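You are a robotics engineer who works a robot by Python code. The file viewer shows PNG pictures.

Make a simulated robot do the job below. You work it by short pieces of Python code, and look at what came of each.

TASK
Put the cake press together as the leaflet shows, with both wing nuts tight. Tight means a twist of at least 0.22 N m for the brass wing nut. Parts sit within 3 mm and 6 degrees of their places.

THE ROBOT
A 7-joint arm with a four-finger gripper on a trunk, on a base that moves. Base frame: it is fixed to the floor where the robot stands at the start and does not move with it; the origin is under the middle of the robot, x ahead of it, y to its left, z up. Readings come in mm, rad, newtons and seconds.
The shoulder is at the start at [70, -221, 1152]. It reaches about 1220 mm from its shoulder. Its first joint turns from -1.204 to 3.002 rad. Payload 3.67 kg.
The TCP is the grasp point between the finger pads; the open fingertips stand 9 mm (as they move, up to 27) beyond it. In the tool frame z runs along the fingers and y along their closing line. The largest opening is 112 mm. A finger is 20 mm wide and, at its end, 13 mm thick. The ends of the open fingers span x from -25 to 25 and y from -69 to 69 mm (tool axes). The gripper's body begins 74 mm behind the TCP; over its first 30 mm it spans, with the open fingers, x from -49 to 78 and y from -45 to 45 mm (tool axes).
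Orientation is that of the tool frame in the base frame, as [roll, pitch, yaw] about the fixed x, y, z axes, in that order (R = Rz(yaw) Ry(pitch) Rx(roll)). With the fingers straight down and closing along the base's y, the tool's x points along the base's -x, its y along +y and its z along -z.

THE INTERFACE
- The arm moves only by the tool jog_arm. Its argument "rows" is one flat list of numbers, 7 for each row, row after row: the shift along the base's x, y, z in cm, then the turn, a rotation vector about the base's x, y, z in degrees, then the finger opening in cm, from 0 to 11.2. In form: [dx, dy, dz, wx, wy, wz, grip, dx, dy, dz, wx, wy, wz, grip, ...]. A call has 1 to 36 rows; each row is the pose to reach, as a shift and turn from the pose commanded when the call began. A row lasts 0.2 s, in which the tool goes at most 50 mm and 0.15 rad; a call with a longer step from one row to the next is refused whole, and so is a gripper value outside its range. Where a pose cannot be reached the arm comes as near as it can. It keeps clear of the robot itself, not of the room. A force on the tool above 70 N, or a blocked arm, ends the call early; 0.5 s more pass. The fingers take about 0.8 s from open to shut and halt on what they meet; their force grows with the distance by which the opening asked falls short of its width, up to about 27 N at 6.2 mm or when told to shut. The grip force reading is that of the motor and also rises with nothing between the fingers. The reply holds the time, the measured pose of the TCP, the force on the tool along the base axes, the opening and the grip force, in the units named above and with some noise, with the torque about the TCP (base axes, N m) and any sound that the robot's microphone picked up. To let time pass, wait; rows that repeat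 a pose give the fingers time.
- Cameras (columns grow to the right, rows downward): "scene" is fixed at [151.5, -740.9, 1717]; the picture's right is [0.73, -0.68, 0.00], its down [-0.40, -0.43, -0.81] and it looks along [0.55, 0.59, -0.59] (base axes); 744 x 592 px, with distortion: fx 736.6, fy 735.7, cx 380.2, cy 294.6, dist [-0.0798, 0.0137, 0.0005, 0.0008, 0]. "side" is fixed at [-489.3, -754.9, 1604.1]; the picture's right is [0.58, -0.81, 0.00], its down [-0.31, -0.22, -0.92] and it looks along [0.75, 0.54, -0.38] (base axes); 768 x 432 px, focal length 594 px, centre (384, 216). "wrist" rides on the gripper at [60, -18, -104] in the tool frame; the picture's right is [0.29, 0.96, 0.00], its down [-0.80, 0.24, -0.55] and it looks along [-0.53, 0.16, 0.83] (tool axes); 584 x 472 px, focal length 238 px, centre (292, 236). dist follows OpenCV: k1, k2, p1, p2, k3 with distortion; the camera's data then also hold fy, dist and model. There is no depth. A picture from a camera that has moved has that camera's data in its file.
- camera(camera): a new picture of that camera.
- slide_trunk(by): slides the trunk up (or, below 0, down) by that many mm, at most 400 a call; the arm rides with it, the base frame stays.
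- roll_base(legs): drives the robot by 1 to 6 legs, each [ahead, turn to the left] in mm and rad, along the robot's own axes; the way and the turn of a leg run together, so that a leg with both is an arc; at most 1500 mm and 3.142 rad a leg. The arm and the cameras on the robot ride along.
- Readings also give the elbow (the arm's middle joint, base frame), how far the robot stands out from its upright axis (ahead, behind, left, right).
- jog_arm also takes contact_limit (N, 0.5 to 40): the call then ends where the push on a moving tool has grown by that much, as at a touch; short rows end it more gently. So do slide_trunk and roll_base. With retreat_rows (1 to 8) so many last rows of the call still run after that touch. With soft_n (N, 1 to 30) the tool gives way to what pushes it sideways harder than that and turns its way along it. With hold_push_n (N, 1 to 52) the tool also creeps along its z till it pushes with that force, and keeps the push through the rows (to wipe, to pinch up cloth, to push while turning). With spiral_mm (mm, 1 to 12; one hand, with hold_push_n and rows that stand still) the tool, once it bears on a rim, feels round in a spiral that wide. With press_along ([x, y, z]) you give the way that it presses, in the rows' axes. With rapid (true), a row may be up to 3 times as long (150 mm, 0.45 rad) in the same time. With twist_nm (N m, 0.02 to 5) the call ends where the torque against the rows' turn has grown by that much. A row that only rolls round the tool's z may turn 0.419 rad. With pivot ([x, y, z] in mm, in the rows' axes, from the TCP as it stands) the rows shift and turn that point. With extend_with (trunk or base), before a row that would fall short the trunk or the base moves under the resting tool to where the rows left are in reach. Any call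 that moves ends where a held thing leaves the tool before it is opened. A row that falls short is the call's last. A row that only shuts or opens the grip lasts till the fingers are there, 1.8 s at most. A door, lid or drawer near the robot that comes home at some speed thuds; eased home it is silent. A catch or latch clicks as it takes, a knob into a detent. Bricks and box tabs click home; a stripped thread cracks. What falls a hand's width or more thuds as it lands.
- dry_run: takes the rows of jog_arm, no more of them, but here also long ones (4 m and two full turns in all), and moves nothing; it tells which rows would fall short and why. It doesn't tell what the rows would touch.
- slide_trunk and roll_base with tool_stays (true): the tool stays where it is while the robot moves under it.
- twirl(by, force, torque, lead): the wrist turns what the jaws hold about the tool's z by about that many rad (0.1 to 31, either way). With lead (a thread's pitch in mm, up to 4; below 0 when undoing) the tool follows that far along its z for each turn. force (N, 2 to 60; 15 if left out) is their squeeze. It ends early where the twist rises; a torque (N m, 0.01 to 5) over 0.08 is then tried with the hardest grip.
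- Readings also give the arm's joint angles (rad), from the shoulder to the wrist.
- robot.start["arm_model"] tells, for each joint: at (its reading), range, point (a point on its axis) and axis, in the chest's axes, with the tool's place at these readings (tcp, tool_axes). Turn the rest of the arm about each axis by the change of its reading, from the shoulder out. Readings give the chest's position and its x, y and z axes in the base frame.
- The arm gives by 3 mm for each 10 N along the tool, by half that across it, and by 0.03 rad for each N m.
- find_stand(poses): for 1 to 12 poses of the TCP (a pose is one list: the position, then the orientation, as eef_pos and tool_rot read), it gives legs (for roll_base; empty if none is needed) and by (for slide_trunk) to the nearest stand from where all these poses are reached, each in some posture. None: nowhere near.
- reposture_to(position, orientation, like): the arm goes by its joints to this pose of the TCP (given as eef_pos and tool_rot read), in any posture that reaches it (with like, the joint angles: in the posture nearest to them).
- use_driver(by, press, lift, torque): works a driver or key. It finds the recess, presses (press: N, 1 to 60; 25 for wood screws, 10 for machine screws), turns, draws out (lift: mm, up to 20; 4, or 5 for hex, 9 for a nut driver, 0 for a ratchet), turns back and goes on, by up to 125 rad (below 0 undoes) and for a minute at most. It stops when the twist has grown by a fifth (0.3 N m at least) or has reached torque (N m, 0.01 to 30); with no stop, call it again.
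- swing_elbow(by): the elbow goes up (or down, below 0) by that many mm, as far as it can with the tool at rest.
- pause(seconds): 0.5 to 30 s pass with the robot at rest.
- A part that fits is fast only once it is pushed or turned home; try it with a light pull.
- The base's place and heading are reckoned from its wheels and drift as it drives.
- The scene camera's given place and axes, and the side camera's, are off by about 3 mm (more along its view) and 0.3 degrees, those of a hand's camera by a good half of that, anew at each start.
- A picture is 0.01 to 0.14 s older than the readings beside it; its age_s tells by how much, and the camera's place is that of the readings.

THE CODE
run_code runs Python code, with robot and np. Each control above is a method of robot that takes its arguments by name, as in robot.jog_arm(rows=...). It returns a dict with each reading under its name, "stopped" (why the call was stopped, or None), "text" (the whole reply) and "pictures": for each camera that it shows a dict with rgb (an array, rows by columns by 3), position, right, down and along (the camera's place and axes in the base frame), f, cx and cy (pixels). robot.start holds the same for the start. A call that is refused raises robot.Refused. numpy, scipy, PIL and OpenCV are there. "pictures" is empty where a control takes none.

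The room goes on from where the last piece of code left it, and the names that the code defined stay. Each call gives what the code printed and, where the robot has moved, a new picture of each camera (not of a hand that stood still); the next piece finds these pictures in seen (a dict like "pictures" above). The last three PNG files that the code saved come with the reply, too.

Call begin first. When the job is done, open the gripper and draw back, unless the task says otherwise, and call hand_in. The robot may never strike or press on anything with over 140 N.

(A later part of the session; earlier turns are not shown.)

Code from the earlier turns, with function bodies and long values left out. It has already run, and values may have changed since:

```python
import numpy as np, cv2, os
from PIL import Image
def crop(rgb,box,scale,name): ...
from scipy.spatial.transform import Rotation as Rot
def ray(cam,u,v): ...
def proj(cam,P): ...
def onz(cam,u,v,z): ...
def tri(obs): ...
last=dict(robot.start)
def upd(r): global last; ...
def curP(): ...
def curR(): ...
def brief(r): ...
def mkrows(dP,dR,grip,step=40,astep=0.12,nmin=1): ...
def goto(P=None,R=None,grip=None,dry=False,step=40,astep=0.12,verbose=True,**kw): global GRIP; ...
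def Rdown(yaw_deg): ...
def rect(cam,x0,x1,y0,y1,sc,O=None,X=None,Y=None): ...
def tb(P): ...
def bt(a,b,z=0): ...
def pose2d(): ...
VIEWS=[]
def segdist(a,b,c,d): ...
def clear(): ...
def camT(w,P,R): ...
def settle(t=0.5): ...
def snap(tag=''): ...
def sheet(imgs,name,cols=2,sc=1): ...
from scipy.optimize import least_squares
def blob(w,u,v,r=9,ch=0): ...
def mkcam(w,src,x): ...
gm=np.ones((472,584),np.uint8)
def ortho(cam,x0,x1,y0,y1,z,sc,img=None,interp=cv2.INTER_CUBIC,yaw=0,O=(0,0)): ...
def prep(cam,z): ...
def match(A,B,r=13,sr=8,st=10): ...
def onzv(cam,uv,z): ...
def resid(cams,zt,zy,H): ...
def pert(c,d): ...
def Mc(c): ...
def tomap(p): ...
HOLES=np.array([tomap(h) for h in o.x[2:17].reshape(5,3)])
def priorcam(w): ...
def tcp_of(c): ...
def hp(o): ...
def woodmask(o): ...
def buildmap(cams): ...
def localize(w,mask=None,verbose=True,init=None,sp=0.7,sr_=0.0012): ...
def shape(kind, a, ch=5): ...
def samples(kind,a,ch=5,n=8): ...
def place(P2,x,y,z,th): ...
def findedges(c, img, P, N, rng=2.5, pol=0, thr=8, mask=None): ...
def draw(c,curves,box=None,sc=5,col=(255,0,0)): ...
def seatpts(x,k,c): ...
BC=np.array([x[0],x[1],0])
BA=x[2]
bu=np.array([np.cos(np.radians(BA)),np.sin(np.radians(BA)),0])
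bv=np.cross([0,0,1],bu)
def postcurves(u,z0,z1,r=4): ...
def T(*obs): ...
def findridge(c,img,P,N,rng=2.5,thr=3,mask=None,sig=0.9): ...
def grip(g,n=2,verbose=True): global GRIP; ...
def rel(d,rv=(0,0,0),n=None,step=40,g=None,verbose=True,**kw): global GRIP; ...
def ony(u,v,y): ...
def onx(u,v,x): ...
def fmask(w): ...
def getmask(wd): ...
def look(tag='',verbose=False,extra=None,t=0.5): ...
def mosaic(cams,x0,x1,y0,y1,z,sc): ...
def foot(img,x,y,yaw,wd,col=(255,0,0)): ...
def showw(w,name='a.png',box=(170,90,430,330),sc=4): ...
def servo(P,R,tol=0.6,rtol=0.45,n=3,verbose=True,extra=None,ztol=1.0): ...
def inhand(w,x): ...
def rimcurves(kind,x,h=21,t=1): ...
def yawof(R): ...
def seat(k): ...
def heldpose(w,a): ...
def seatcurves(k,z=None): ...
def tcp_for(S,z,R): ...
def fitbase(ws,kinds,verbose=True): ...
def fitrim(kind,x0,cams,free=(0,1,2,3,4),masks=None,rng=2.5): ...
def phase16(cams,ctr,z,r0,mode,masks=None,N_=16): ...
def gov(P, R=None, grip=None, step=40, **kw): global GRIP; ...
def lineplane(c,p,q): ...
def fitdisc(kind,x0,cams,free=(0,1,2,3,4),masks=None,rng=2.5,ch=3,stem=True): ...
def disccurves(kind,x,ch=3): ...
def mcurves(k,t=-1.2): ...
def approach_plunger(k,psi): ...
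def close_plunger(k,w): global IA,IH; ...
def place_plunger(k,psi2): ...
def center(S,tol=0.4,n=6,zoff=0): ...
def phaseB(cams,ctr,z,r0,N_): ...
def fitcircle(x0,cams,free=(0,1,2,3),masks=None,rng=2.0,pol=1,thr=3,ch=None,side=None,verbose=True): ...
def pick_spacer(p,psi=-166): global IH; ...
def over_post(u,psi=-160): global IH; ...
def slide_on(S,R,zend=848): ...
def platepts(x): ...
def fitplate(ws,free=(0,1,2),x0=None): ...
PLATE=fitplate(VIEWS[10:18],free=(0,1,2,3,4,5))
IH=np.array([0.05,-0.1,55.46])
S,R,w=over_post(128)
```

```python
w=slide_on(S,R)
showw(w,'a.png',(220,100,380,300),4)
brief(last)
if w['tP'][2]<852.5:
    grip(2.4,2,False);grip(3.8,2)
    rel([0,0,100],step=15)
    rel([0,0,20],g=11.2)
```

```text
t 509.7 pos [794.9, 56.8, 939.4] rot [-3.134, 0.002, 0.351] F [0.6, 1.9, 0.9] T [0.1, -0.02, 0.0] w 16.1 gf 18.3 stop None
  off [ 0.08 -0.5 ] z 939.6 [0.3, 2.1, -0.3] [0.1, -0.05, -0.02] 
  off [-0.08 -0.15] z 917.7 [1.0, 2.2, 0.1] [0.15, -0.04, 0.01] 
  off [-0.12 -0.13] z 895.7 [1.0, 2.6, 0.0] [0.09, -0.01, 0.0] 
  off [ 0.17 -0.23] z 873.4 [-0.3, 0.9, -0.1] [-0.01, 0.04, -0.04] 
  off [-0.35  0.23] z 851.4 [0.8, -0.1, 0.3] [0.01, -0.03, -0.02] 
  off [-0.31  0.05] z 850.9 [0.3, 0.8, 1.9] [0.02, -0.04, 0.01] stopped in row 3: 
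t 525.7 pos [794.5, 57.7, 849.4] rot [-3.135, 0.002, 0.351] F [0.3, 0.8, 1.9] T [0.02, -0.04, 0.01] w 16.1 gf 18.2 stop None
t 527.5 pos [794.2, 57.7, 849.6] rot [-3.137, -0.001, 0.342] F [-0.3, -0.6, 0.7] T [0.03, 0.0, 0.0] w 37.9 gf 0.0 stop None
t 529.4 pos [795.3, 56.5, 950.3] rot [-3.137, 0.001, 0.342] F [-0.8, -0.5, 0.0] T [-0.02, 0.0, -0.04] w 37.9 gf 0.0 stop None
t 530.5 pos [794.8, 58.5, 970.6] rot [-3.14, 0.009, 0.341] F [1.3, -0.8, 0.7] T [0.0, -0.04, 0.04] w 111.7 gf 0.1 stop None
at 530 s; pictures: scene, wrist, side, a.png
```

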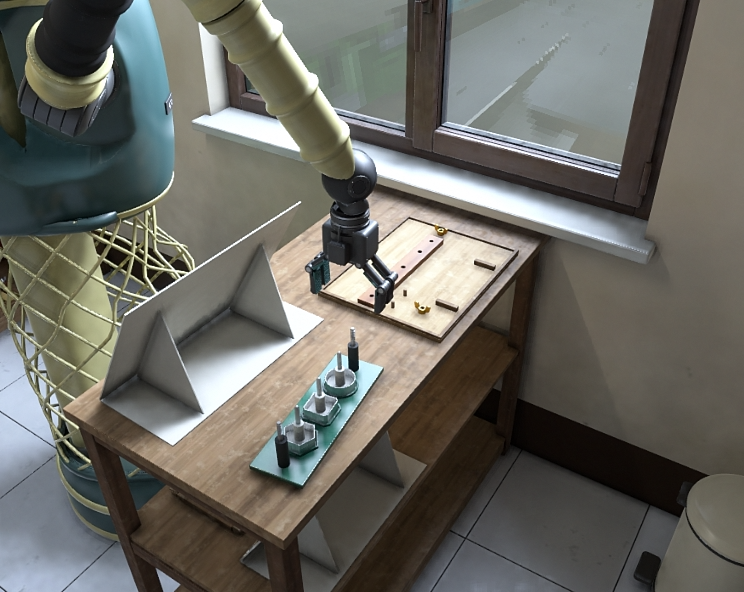

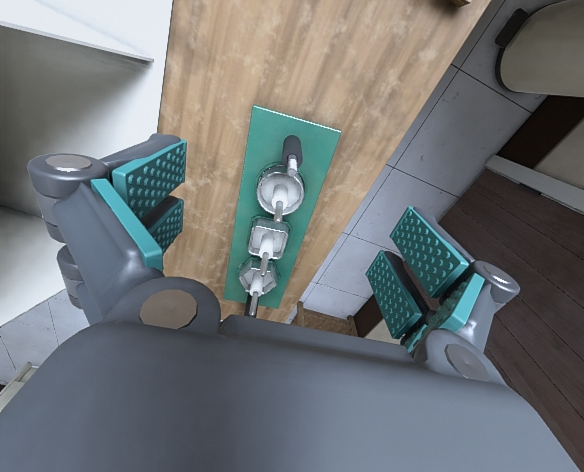

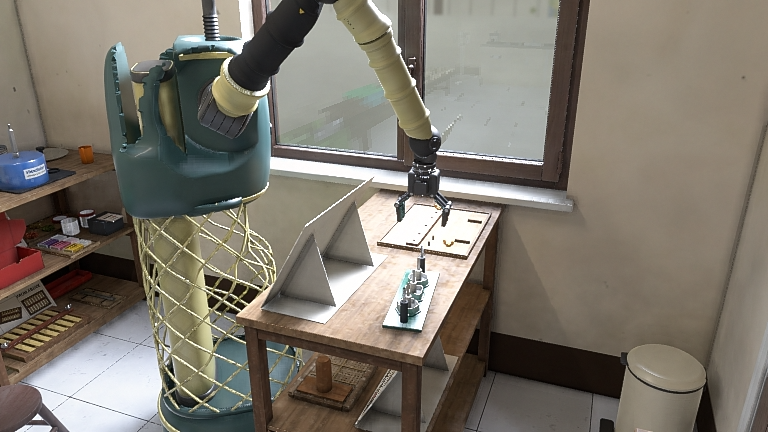

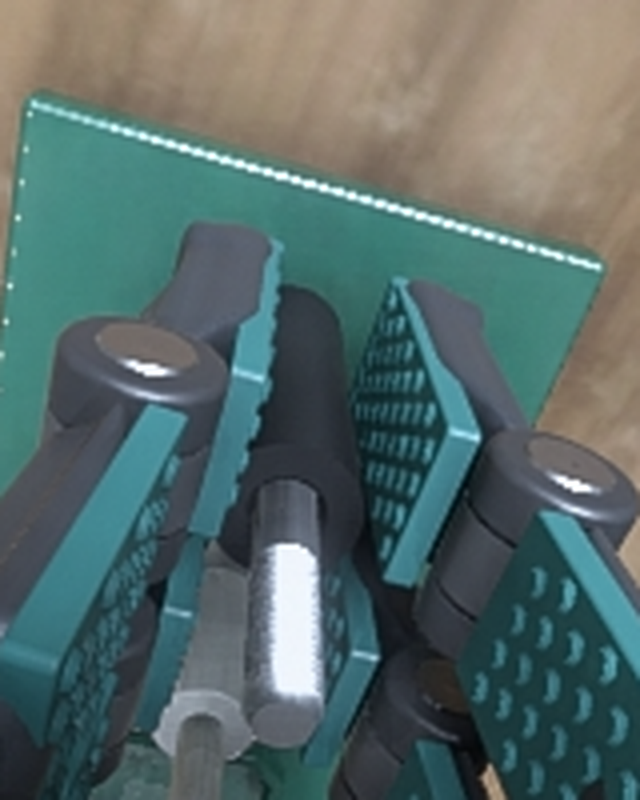

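```python
ws=[]
for (u,v,z,yaw) in [(70,-10,945,-250),(-40,-10,945,-250),(-70,10,945,-90),(50,10,945,-90)]:
    r=goto(BC+u*bu+v*bv+[0,0,z],Rdown(yaw),step=25);clear();ws.append(look())
fitplate(ws)
TIPS={}
for u,z,r_ in ((-128,891.4,3),(-74,877.6,2),(0,877.6,2),(74,877.6,2),(128,891.4,3)):
    p=BC+u*bu
    x=fitcircle([p[0],p[1],z,r_],[w['cam'] for w in ws],masks=[w['mask'] for w in ws],pol=0,rng=1.5,thr=4,verbose=False);TIPS[u]=x
    print(u,((x[:3]-p)@np.array([bu,bv]).T).round(2),x[2:])
ims=[]
for w in ws:
    ims.append(draw(w['cam'],[place(shape('rd',r_+3),*(BC+u*bu)[:2],z,0) for u,z,r_ in ((-128,891.4,3),(-74,877.6,2),(0,877.6,2),(74,877.6,2),(128,891.4,3))],box=(130,100,584,250),sc=3))
sheet(ims,'a.png',1)
```

```text
t 533.6 pos [743.8, 26.4, 943.6] rot [3.139, -0.003, -1.222] F [-1.9, 0.2, -0.1] T [0.02, -0.02, -0.02] w 111.7 gf 0.1 stop None
clear fore 236 upper 396 elbow [ 595.   179.5 1598.3] joints [2.555, 0.545, -0.33, 2.073, 2.487, 0.389, 0.538]
t 535.4 pos [640.3, -14.4, 943.3] rot [-3.135, -0.002, -1.217] F [0.2, 0.8, 0.1] T [0.01, -0.03, 0.01] w 111.7 gf 0.0 stop None
clear fore 250 upper 396 elbow [ 492.6  174.3 1583.8] joints [2.69, 0.705, -0.499, 2.026, 2.4, 0.454, 0.401]
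t 541.2 pos [606.3, -4.6, 945.5] rot [3.14, 0.002, 1.568] F [0.3, -0.6, 0.9] T [0.01, 0.0, -0.02] w 111.7 gf 0.0 stop None
clear fore 236 upper 400 elbow [ 420.1  186.6 1571.1] joints [2.833, 0.815, -0.559, 2.058, 2.155, 0.536, -2.238]
t 543.2 pos [716.2, 39.5, 947.0] rot [-3.141, 0.001, 1.565] F [-0.4, 0.6, -0.6] T [0.01, -0.01, 0.0] w 111.7 gf 0.1 stop None
clear fore 222 upper 397 elbow [ 518.2  174.  1587.6] joints [2.653, 0.681, -0.33, 2.121, 2.173, 0.471, -2.019]
plate [674.962  11.096  21.316 794.297 154.743  49.528] med 0.08 151
-128 [-0.12  0.16] [890.566   3.403]
-74 [ 0.34 -0.01] [877.546   1.793]
0 [-0.06  0.04] [877.735   1.94 ]
74 [ 0.15 -0.38] [877.664   1.934]
128 [ 0.37 -0.03] [891.105   3.122]
at 544 s; pictures: scene, wrist, side, a.png
```

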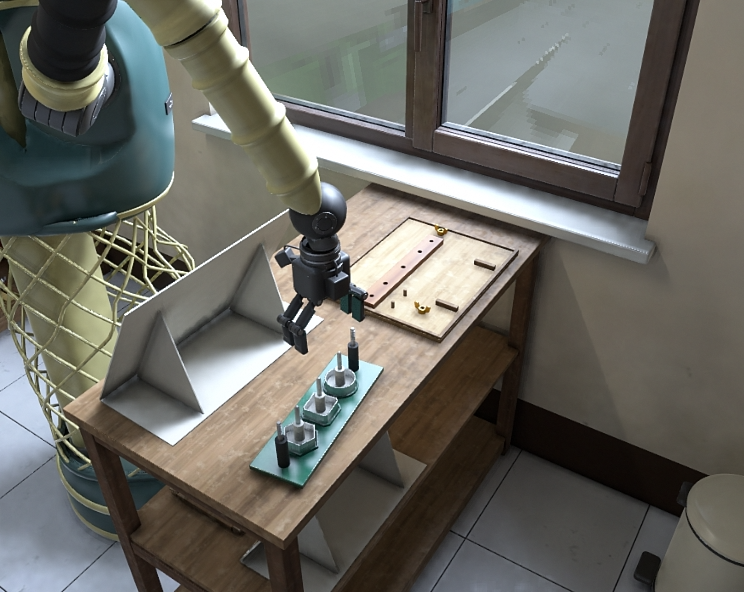

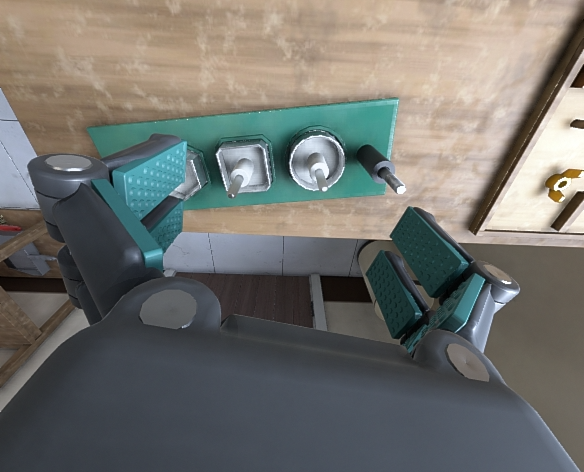

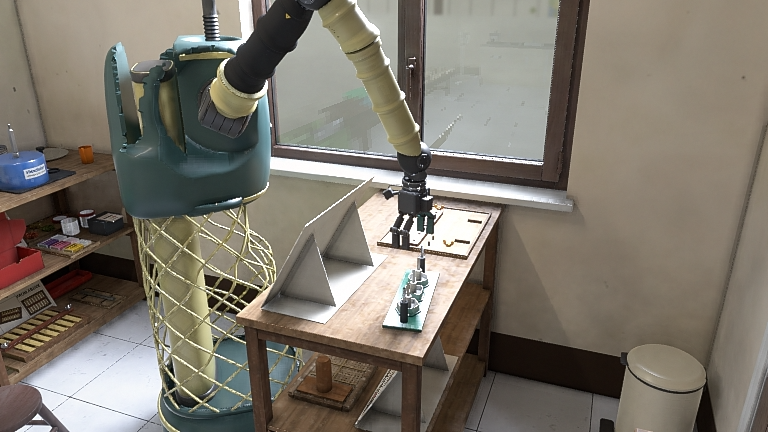

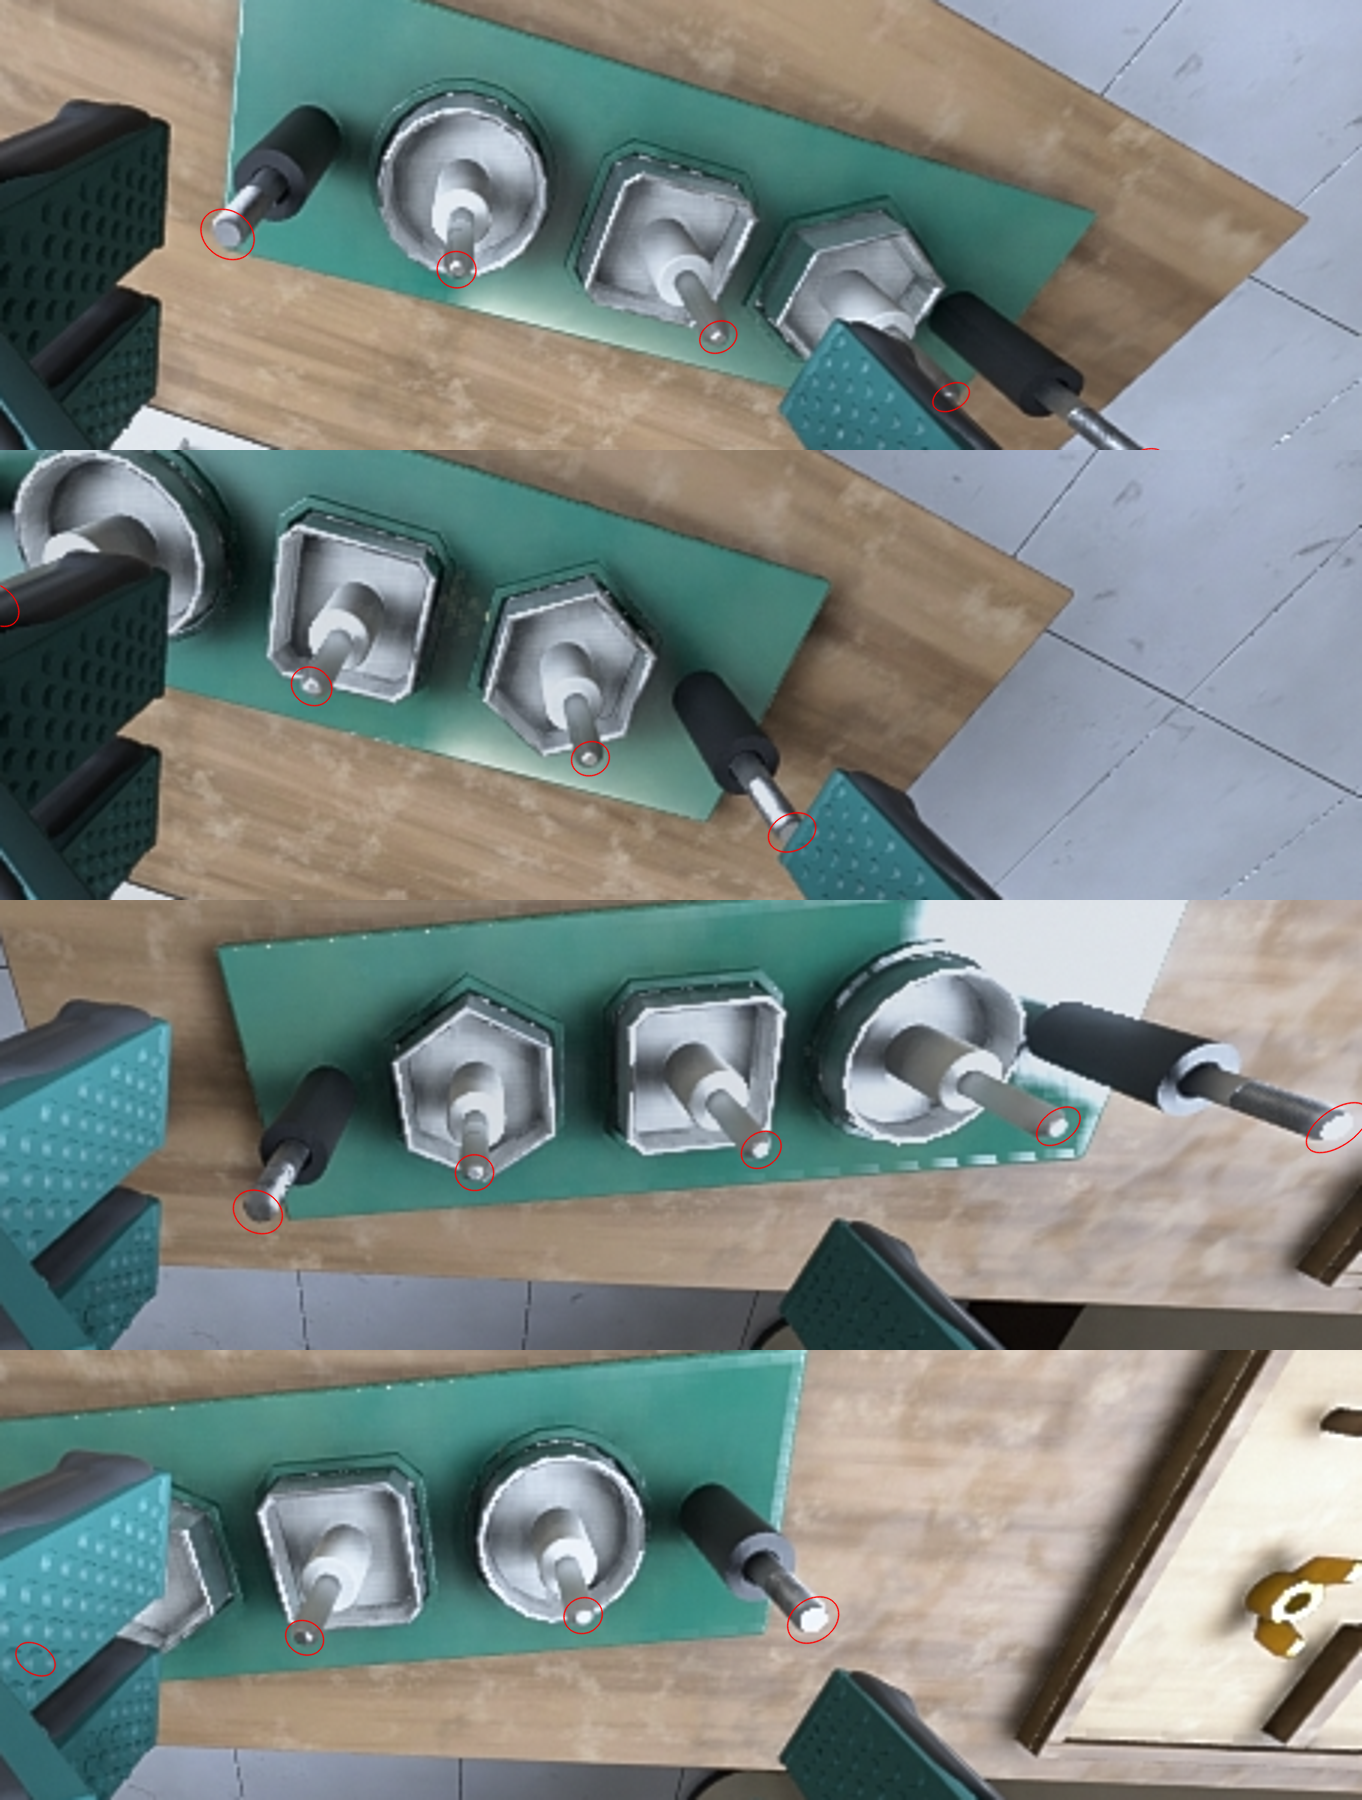

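```python
import datetime;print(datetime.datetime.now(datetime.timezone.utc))
BARC=HOLES.mean(0);BARA=np.degrees(np.arctan2(251.46-190.892,1214.668-966.221));print(BARC,BARA)
psi=BARA-180;R=Rdown(psi)
r=goto([900,90,965],Rdown(-140),grip=5.6);clear()
r=goto([BARC[0],BARC[1],940],R);clear()
for i in range(3): settle(30)
gov([BARC[0],BARC[1],900],R,step=15)
gov([BARC[0],BARC[1],845],R,step=12)
w=servo([BARC[0],BARC[1],845],R,n=1,tol=1)
def barcurves(C,A,z):
    u=np.array([np.cos(np.radians(A)),np.sin(np.radians(A)),0])
    return [place(shape('rd',r_),*(np.array(C)+t*u)[:2],z,0) for t,r_ in ((-128,4.5),(-74,5),(0,5),(74,5))]+[place(np.array([(-155,-19),(80,-19),(80,19),(-155,19)]),C[0],C[1],z,A)]
Image.fromarray(draw(w['cam'],barcurves(BARC,BARA,806),box=(170,0,430,330),sc=3.5)).save('a.png')
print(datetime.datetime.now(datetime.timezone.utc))
```

```text
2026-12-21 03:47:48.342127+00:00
[1090.476  221.117  805.987] 13.700685655007707
t 545.8 pos [900.6, 90.4, 965.2] rot [-3.134, 0.002, 0.706] F [-0.8, -0.7, -0.3] T [0.0, -0.03, 0.0] w 56.8 gf 0.1 stop None
clear fore 228 upper 398 elbow [ 684.7  200.8 1602.5] joints [2.466, 0.405, -0.037, 2.044, 2.464, 0.473, -1.084]
t 547.6 pos [1092.3, 221.4, 937.8] rot [3.138, -0.006, 0.239] F [0.0, -0.7, 0.7] T [0.0, 0.04, 0.05] w 56.8 gf 0.1 stop None
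clear fore 267 upper 391 elbow [ 836.   248.1 1564.3] joints [2.293, 0.159, 0.281, 1.93, 2.436, 0.496, -0.236]
t 639.2 pos [1090.7, 221.6, 899.1] rot [-3.137, 0.001, 0.238] F [-0.3, -0.2, -0.4] T [0.01, 0.02, -0.02] w 56.8 gf 0.0 stop None
t 641.0 pos [1091.4, 220.1, 843.7] rot [3.136, 0.007, 0.238] F [0.0, 0.2, -0.2] T [0.0, 0.01, -0.02] w 56.8 gf 0.0 stop None
  err [-0.68  1.07 -0.38] [ 0.4  -0.14  0.05] n 121
  err [ 0.13  0.58 -0.29] [ 0.39 -0.13  0.05] n 127
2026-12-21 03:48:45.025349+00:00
at 642 s; pictures: scene, wrist, side, a.png
```

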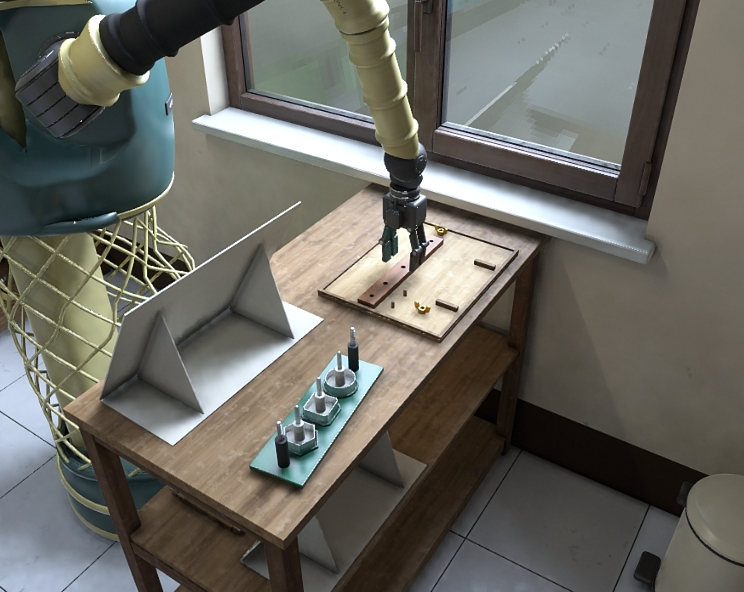

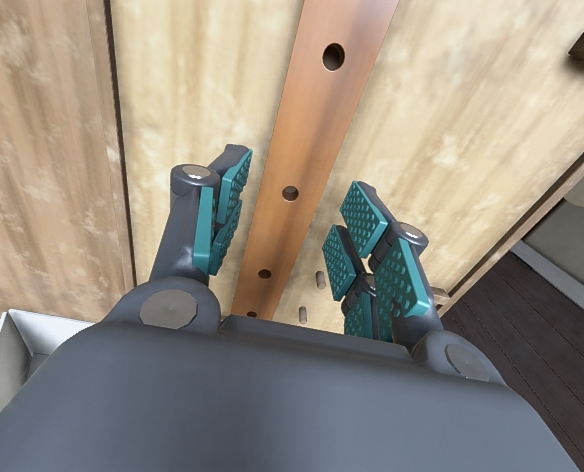

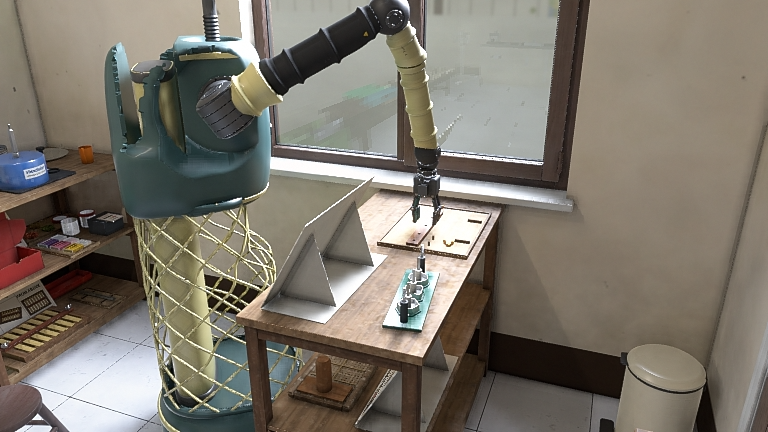

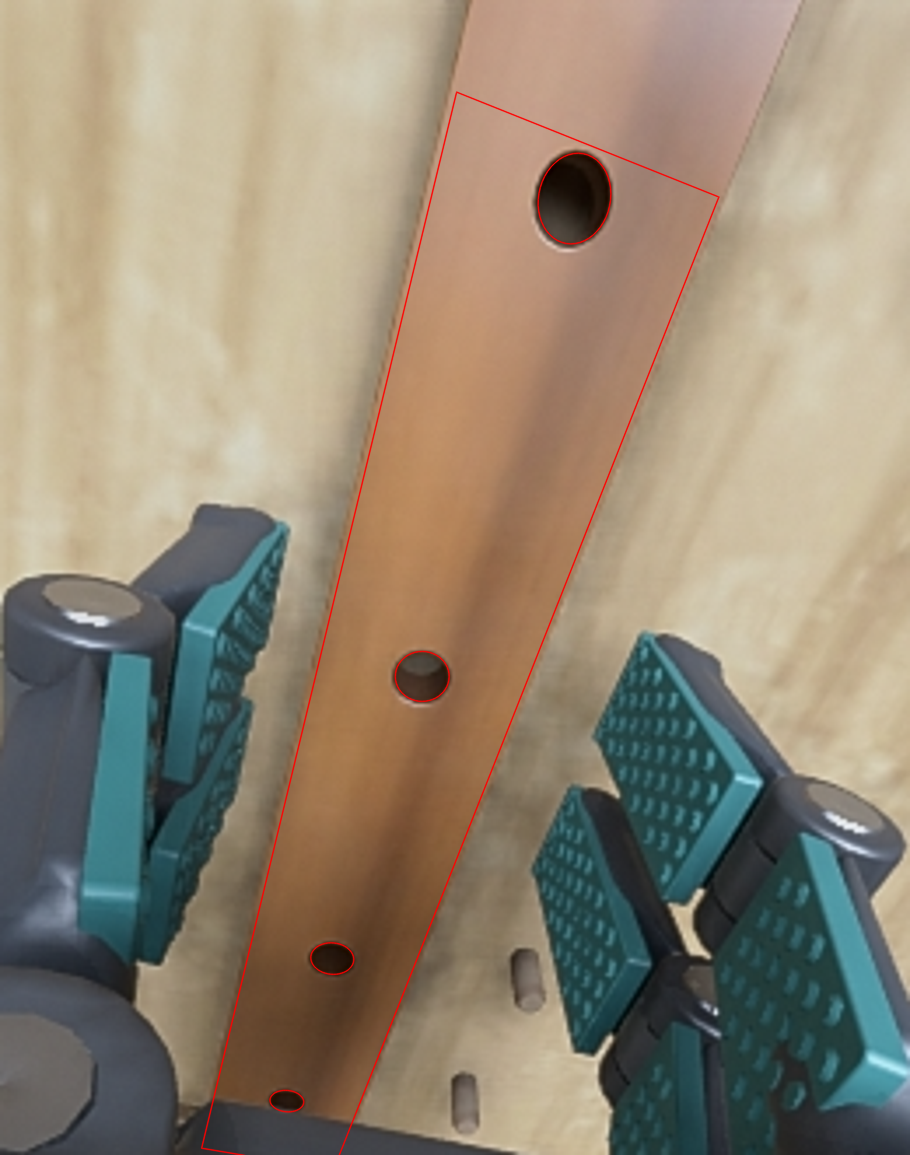

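```python
gov([BARC[0],BARC[1],821],step=5,contact_limit=4);assert last['stopped'] is None
w=servo([BARC[0],BARC[1],820.5],R,n=3,tol=0.6,ztol=0.7)
grip(4.4,2,False);grip(3.8,2,False);grip(3.1,3)
def fitbar(w,x0,free=(0,1,3),holes=(-74,0,74)):
    # x: centre of top (3), heading, pitch (deg, + raises the +u end)
    x=np.array(x0,float);x0=x.copy();free=list(free);c=w['cam']
    t=np.radians(np.arange(0,360,15));N0=np.c_[np.cos(t),np.sin(t),0*t]
    L=np.vstack([N0*5+[h,0,0] for h in holes]);N=np.vstack([N0]*len(holes))
    def pts(x): return x[:3]+Rot.from_euler('yz',[-x[4],x[3]],degrees=True).apply(L)
    for it in range(4):
        P=pts(x);e,n,ok=findedges(c,c['rgb'][...,0].astype(float),P,Rot.from_euler('z',x[3],degrees=True).apply(N),2.5 if it<2 else 1.5,0,6,np.ones_like(gm))
        def f(y):
            z=x.copy();z[free]=y;return np.r_[((proj(c,pts(z))-e)*n).sum(1)[ok],(y-x0[free])*.1]
        oo=least_squares(f,x[free],loss='soft_l1',f_scale=.2);x[free]=oo.x
    print('bar',x,'med',np.median(abs(oo.fun)).round(2),ok.sum());return x
w=look()
x=fitbar(w,[*BARC,BARA,0]);fitbar(w,x,free=(0,1,2,3,4))
IH=w['tR'].inv().apply(x[:3]-w['tP']);IR=w['tR'].inv()*Rot.from_euler('z',x[3],degrees=True)
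print(IH,np.degrees((IR*Rot.from_matrix(np.diag([1.,-1,-1]))).as_rotvec()))
def barpose(w):
    e=(w['tR']*IR).as_euler('xyz',degrees=True);return np.r_[w['tP']+w['tR'].apply(IH),e[2],-e[1]]
wgrip=w
r=rel([0,0,20],n=5,contact_limit=6)
w=look();brief(last);print(barpose(w));x=fitbar(w,barpose(w));fitbar(w,x,free=(0,1,2,3,4))
Image.fromarray(draw(w['cam'],barcurves(x[:3],x[3],x[2]),box=(170,0,430,330),sc=3.5)).save('a.png')
```

```text
t 644.3 pos [1091.8, 222.5, 820.1] rot [3.134, 0.005, 0.238] F [-0.5, -0.4, 0.0] T [0.0, -0.03, 0.0] w 56.8 gf 0.1 stop None
  err [-0.27 -1.43 -0.27] [ 0.4  -0.13  0.05] n 55
  err [ 0.44 -0.42  0.04] [ 0.41 -0.14  0.06] n 54
  err [ 0.4  -0.2   0.32] [ 0.41 -0.14  0.06] n 54
t 649.3 pos [1091.8, 221.3, 820.0] rot [3.134, 0.005, 0.238] F [1.2, 0.3, 2.4] T [-0.1, 0.19, -0.05] w 40.2 gf 26.4 stop None
bar [1090.667  220.821  805.987   13.822    0.   ] med 0.25 67
bar [1091.077  220.906  806.687   13.75     0.26 ] med 0.23 66
[ 0.212 -0.052 14.38 ] [ 0.339  0.198 -0.167]
t 651.3 pos [1089.4, 221.3, 839.3] rot [3.134, 0.005, 0.238] F [-0.2, 1.2, -1.2] T [-0.03, 0.03, -0.01] w 40.2 gf 26.1 stop None
t 651.8 pos [1089.5, 221.3, 839.1] rot [3.137, 0.004, 0.238] F [-0.1, 0.8, -1.2] T [0.01, 0.02, 0.02] w 40.2 gf 25.9 stop None
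[1089.71   220.253  825.118   13.811   -0.033]
bar [1089.672  220.192  825.118   13.774   -0.033] med 0.23 65
bar [1090.126  220.373  825.865   13.768    0.248] med 0.22 66
at 652 s; pictures: scene, wrist, side, a.png
```

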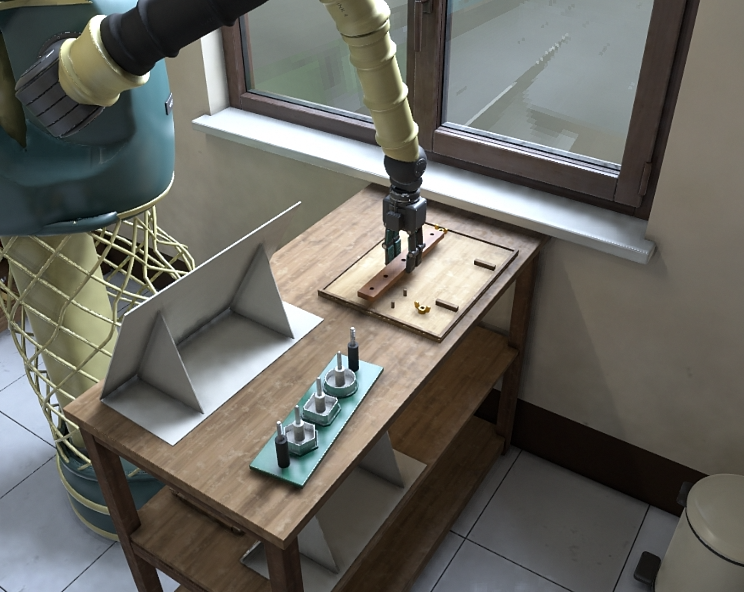

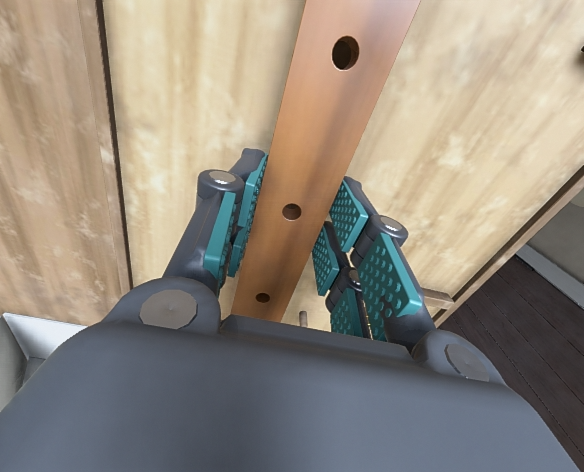

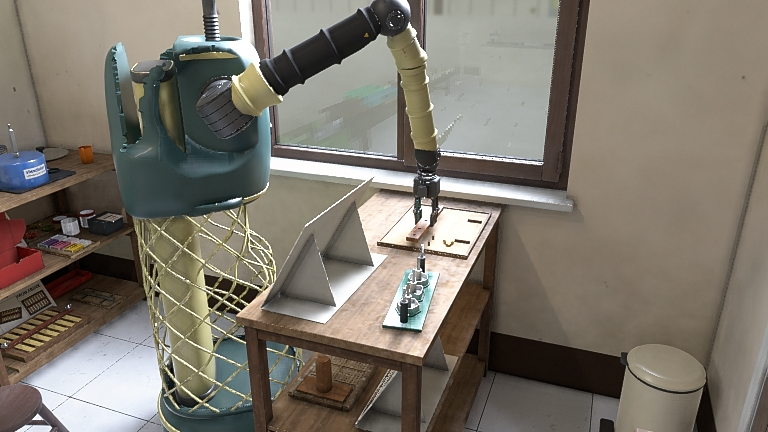

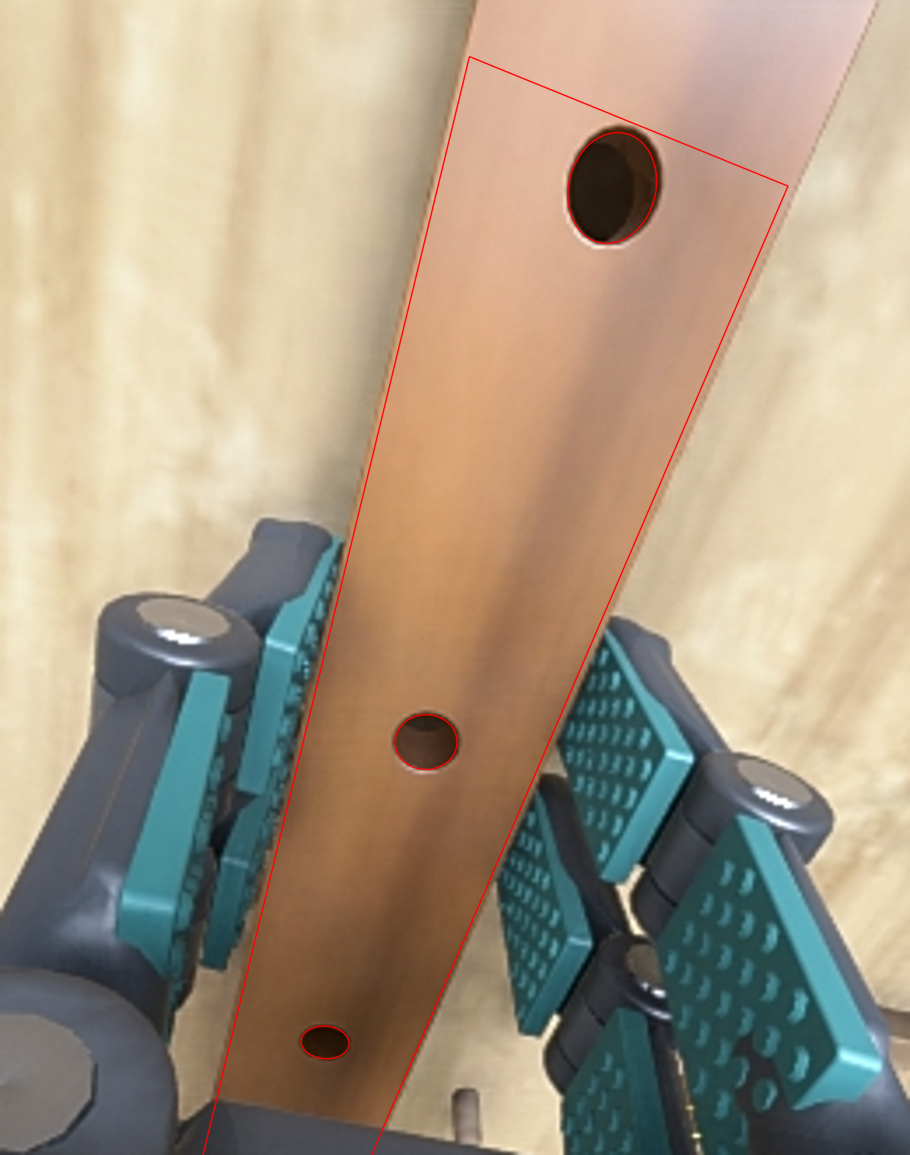

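```python
IH=np.array([0.2,-0.05,14.38])
BCc=BC+0.12*bu+0.06*bv;BAc=BA-0.04
Rb=Rot.from_euler('z',BAc,degrees=True)*IR.inv()
r=rel([0,0,125])
r=goto([1030,140,965],Rb,step=25);clear()
r=goto([BC[0],BC[1],965],Rb,step=25);clear()
gov([BC[0],BC[1],950],Rb,step=8)
gov([BC[0],BC[1],928],Rb,step=6)
def barerr(w):
    b=barpose(w);u=np.array([np.cos(np.radians(b[3])),np.sin(np.radians(b[3])),0]);uc=np.array([np.cos(np.radians(BAc)),np.sin(np.radians(BAc)),0])
    e=[((b[:3]+t*u-BCc-t*uc)@np.array([bu,bv]).T) for t in (-128,128)]
    return b,np.array(e)
def barservo(z,n=6,tol=0.55):
    for i in range(n+1):
        w=look();b,e=barerr(w);print('  ends',e.round(2).tolist(),'z',w['tP'][2].round(1),'pitch',b[4].round(2),'n',w['nm'],last['ft_force'])
        if (np.linalg.norm(e,axis=1).max()<tol and abs(z-w['tP'][2])<1.2) or i==n: break
        d=np.r_[(BCc-b[:3])[:2]*0.7,(z-w['tP'][2])*0.8];dy=BAc-b[3]
        rv=np.degrees((Rb*w['tR'].inv()).as_rotvec());rv[2]=dy*0.8 if abs(dy)>0.08 else 0
        if np.linalg.norm(rv[:2])<0.45: rv[:2]=0
        rel(d,rv,verbose=False)
    return w
w=barservo(923);clear()
x=fitbar(w,barpose(w));print(barpose(w));fitplate([w])
Image.fromarray(draw(w['cam'],barcurves(x[:3],x[3],x[2]),box=(170,0,430,330),sc=3)).save('a.png')
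```

```text
t 653.0 pos [1092.3, 221.5, 963.3] rot [3.137, 0.004, 0.238] F [0.3, 0.2, -1.2] T [-0.02, 0.01, 0.02] w 40.2 gf 26.1 stop None
t 654.4 pos [1030.0, 138.0, 964.9] rot [3.134, -0.003, 0.37] F [-0.4, 0.2, -0.2] T [-0.01, -0.01, 0.02] w 40.2 gf 25.7 stop None
clear fore 257 upper 387 elbow [ 746.6  189.8 1571.8] joints [2.347, 0.354, 0.229, 1.936, 2.327, 0.585, -0.445]
t 658.0 pos [674.3, 10.7, 966.2] rot [3.135, 0.005, 0.367] F [0.1, -0.7, -0.7] T [0.02, -0.01, 0.02] w 40.2 gf 26.1 stop None
clear fore 247 upper 399 elbow [ 443.7  181.2 1575.1] joints [2.791, 0.787, -0.403, 2.087, 2.101, 0.593, -0.867]
t 659.4 pos [672.6, 10.4, 948.7] rot [3.136, 0.006, 0.368] F [0.0, -0.1, -0.8] T [0.02, 0.03, -0.02] w 40.2 gf 26.4 stop None
t 661.2 pos [677.2, 12.3, 926.7] rot [3.134, -0.003, 0.366] F [0.1, -0.8, -0.8] T [-0.04, -0.03, 0.02] w 40.2 gf 25.9 stop None
  ends [[0.97, 0.33], [0.97, 0.09]] z 928.4 pitch 0.18 n 193 [-0.4, -1.1, -0.7]
  ends [[1.22, -0.28], [1.22, -0.53]] z 924.3 pitch 0.22 n 199 [0.3, -0.2, -0.4]
  ends [[-0.31, 0.33], [-0.31, 0.05]] z 922.9 pitch 0.24 n 199 [-0.5, -0.9, -1.4]
clear fore 224 upper 388 elbow [ 462.7  157.9 1550.5] joints [2.684, 0.808, -0.379, 2.07, 2.053, 0.517, -0.826]
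bar [674.694  11.157 908.482  21.26    0.239] med 0.28 65
[674.656  11.131 908.482  21.251   0.239]
plate [675.005  11.029  21.412 794.297 154.743  49.528] med 0.01 14
at 664 s; pictures: scene, wrist, side, a.png
```

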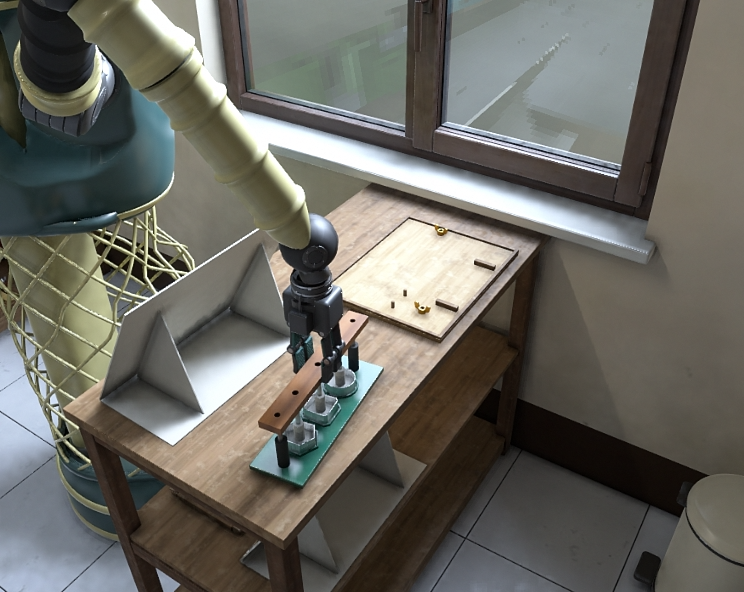

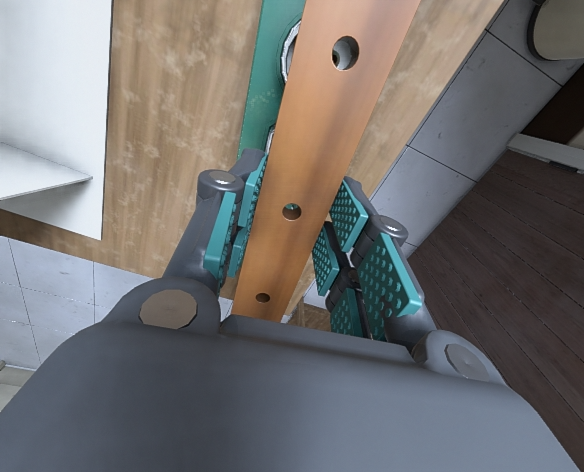

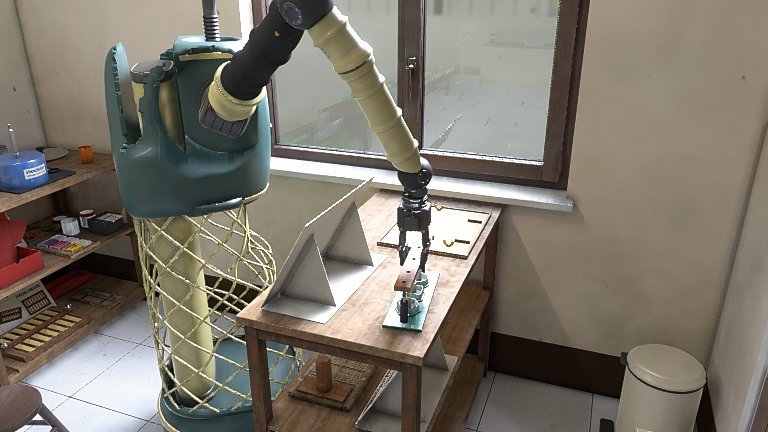

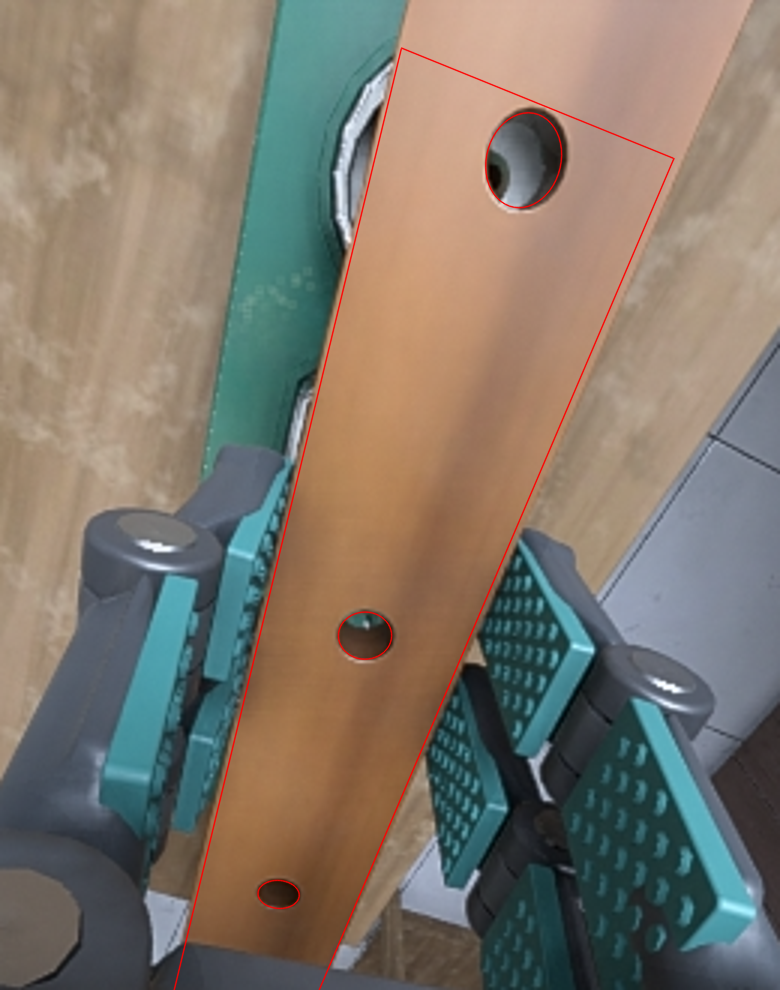

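```python
r=rel([0,0,-10],n=12,contact_limit=2.5)
w=look();b,e=barerr(w);brief(last);print(e.round(2).tolist(),w['tP'],b)
fitbar(w,b,free=(0,1,2,3,4))
sc_=robot.camera(camera='scene')['pictures']['scene']
crop(sc_['rgb'],(235,290,395,490),5,'a.png')
```

```text
t 666.9 pos [674.4, 11.4, 912.4] rot [3.137, -0.001, 0.369] F [0.3, 0.6, -1.5] T [0.06, -0.02, 0.01] w 40.2 gf 26.3 stop None
t 667.4 pos [674.4, 11.5, 912.5] rot [3.137, -0.001, 0.369] F [-0.3, 0.7, -1.2] T [0.0, -0.01, -0.02] w 40.2 gf 26.4 stop None
[[-0.14, 0.64], [-0.14, 0.34]] [674.502  11.428 912.636] [674.71   11.483 898.256  21.246   0.249]
bar [675.072  11.694 898.982  21.254   0.6  ] med 0.23 67
at 667 s; pictures: scene, wrist, side, a.png
```

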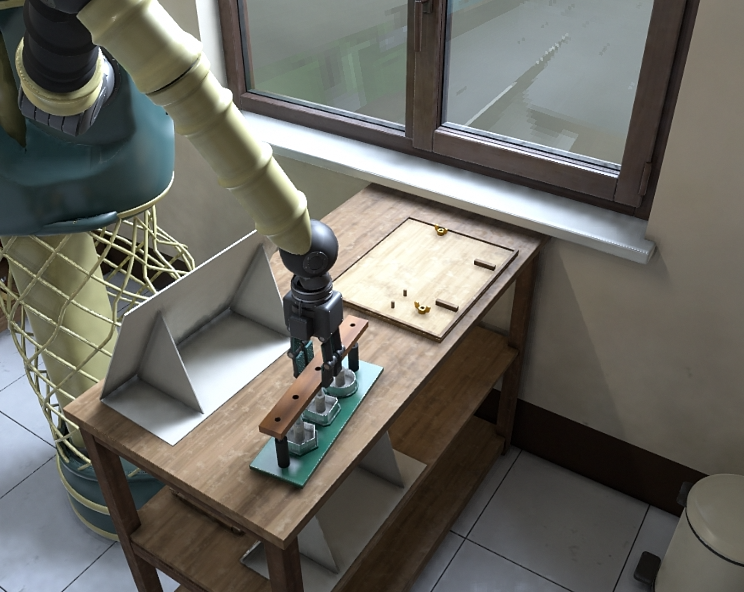

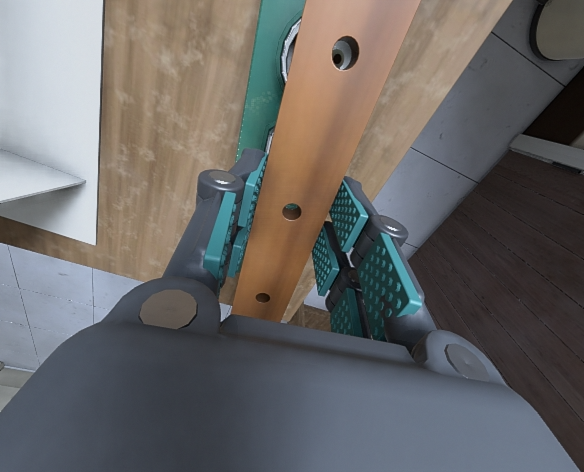

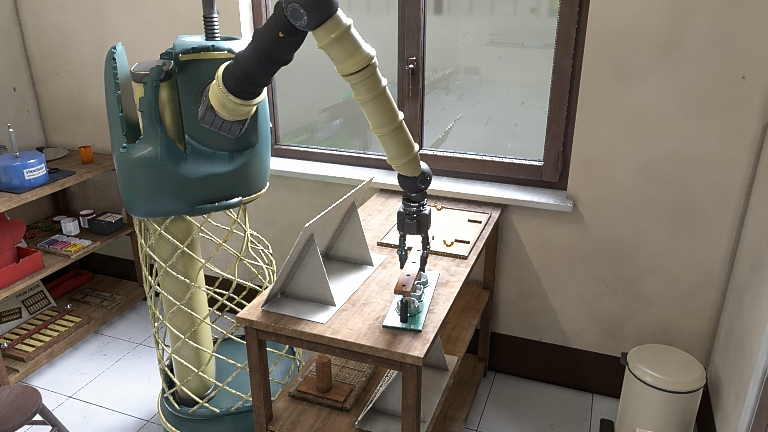

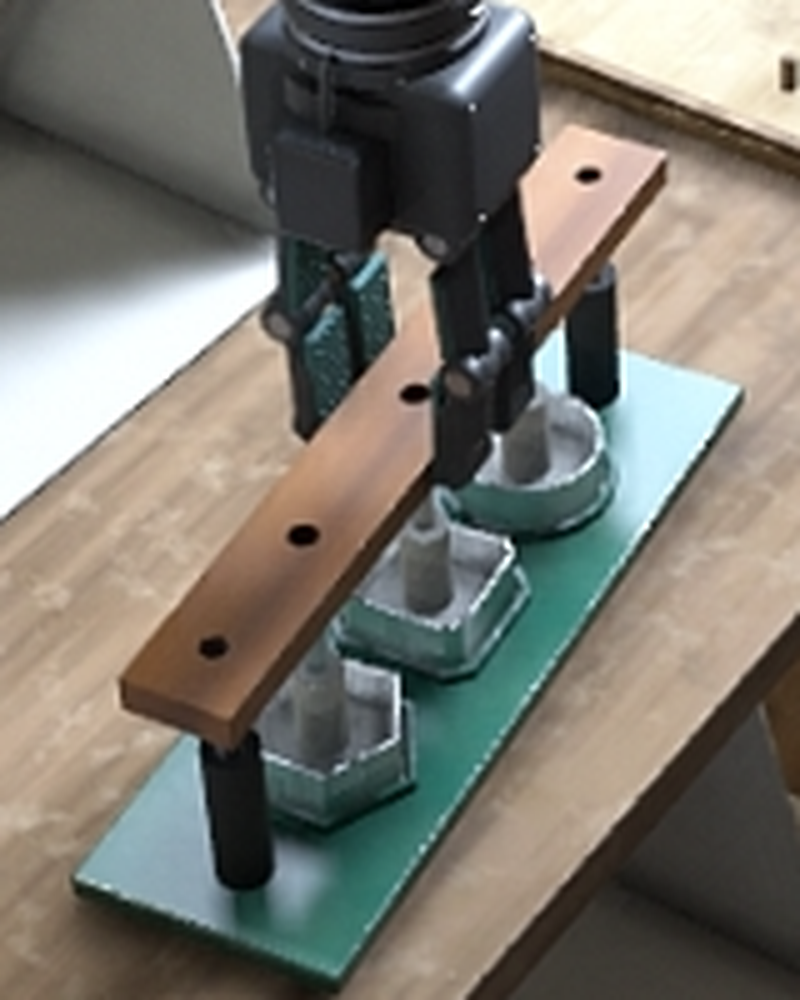

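```python
for i in range(6):
    z=w['tP'][2]
    dz=max(878-z,-12)
    r=rel([*((BCc-b[:3])[:2]*.5),dz],n=int(abs(dz)/1.5)+2,contact_limit=4,verbose=False)
    w=look();b,e=barerr(w);print(e.round(2).tolist(),'z',w['tP'][2].round(1),'pitch',b[4].round(2),last['ft_force'],last['torque'],(r['stopped'] or '')[:18])
    if r['stopped'] or w['tP'][2]<879: break
fitbar(w,b,free=(0,1,2,3,4))
sc_=robot.camera(camera='scene')['pictures']['scene']
crop(sc_['rgb'],(235,290,395,490),5,'a.png')
```

```text
[[-0.3, -0.52], [-0.3, -0.58]] z 900.7 pitch 0.22 [0.4, -0.3, -1.7] [-0.04, 0.02, 0.03] 
[[-0.89, 0.19], [-0.89, -0.14]] z 894.8 pitch 0.19 [-0.2, 0.4, -0.3] [0.03, -0.02, -0.04] stopped in row 8: 
bar [674.554  10.928 881.2    21.227   0.371] med 0.28 65
at 673 s; pictures: scene, wrist, side, a.png
```

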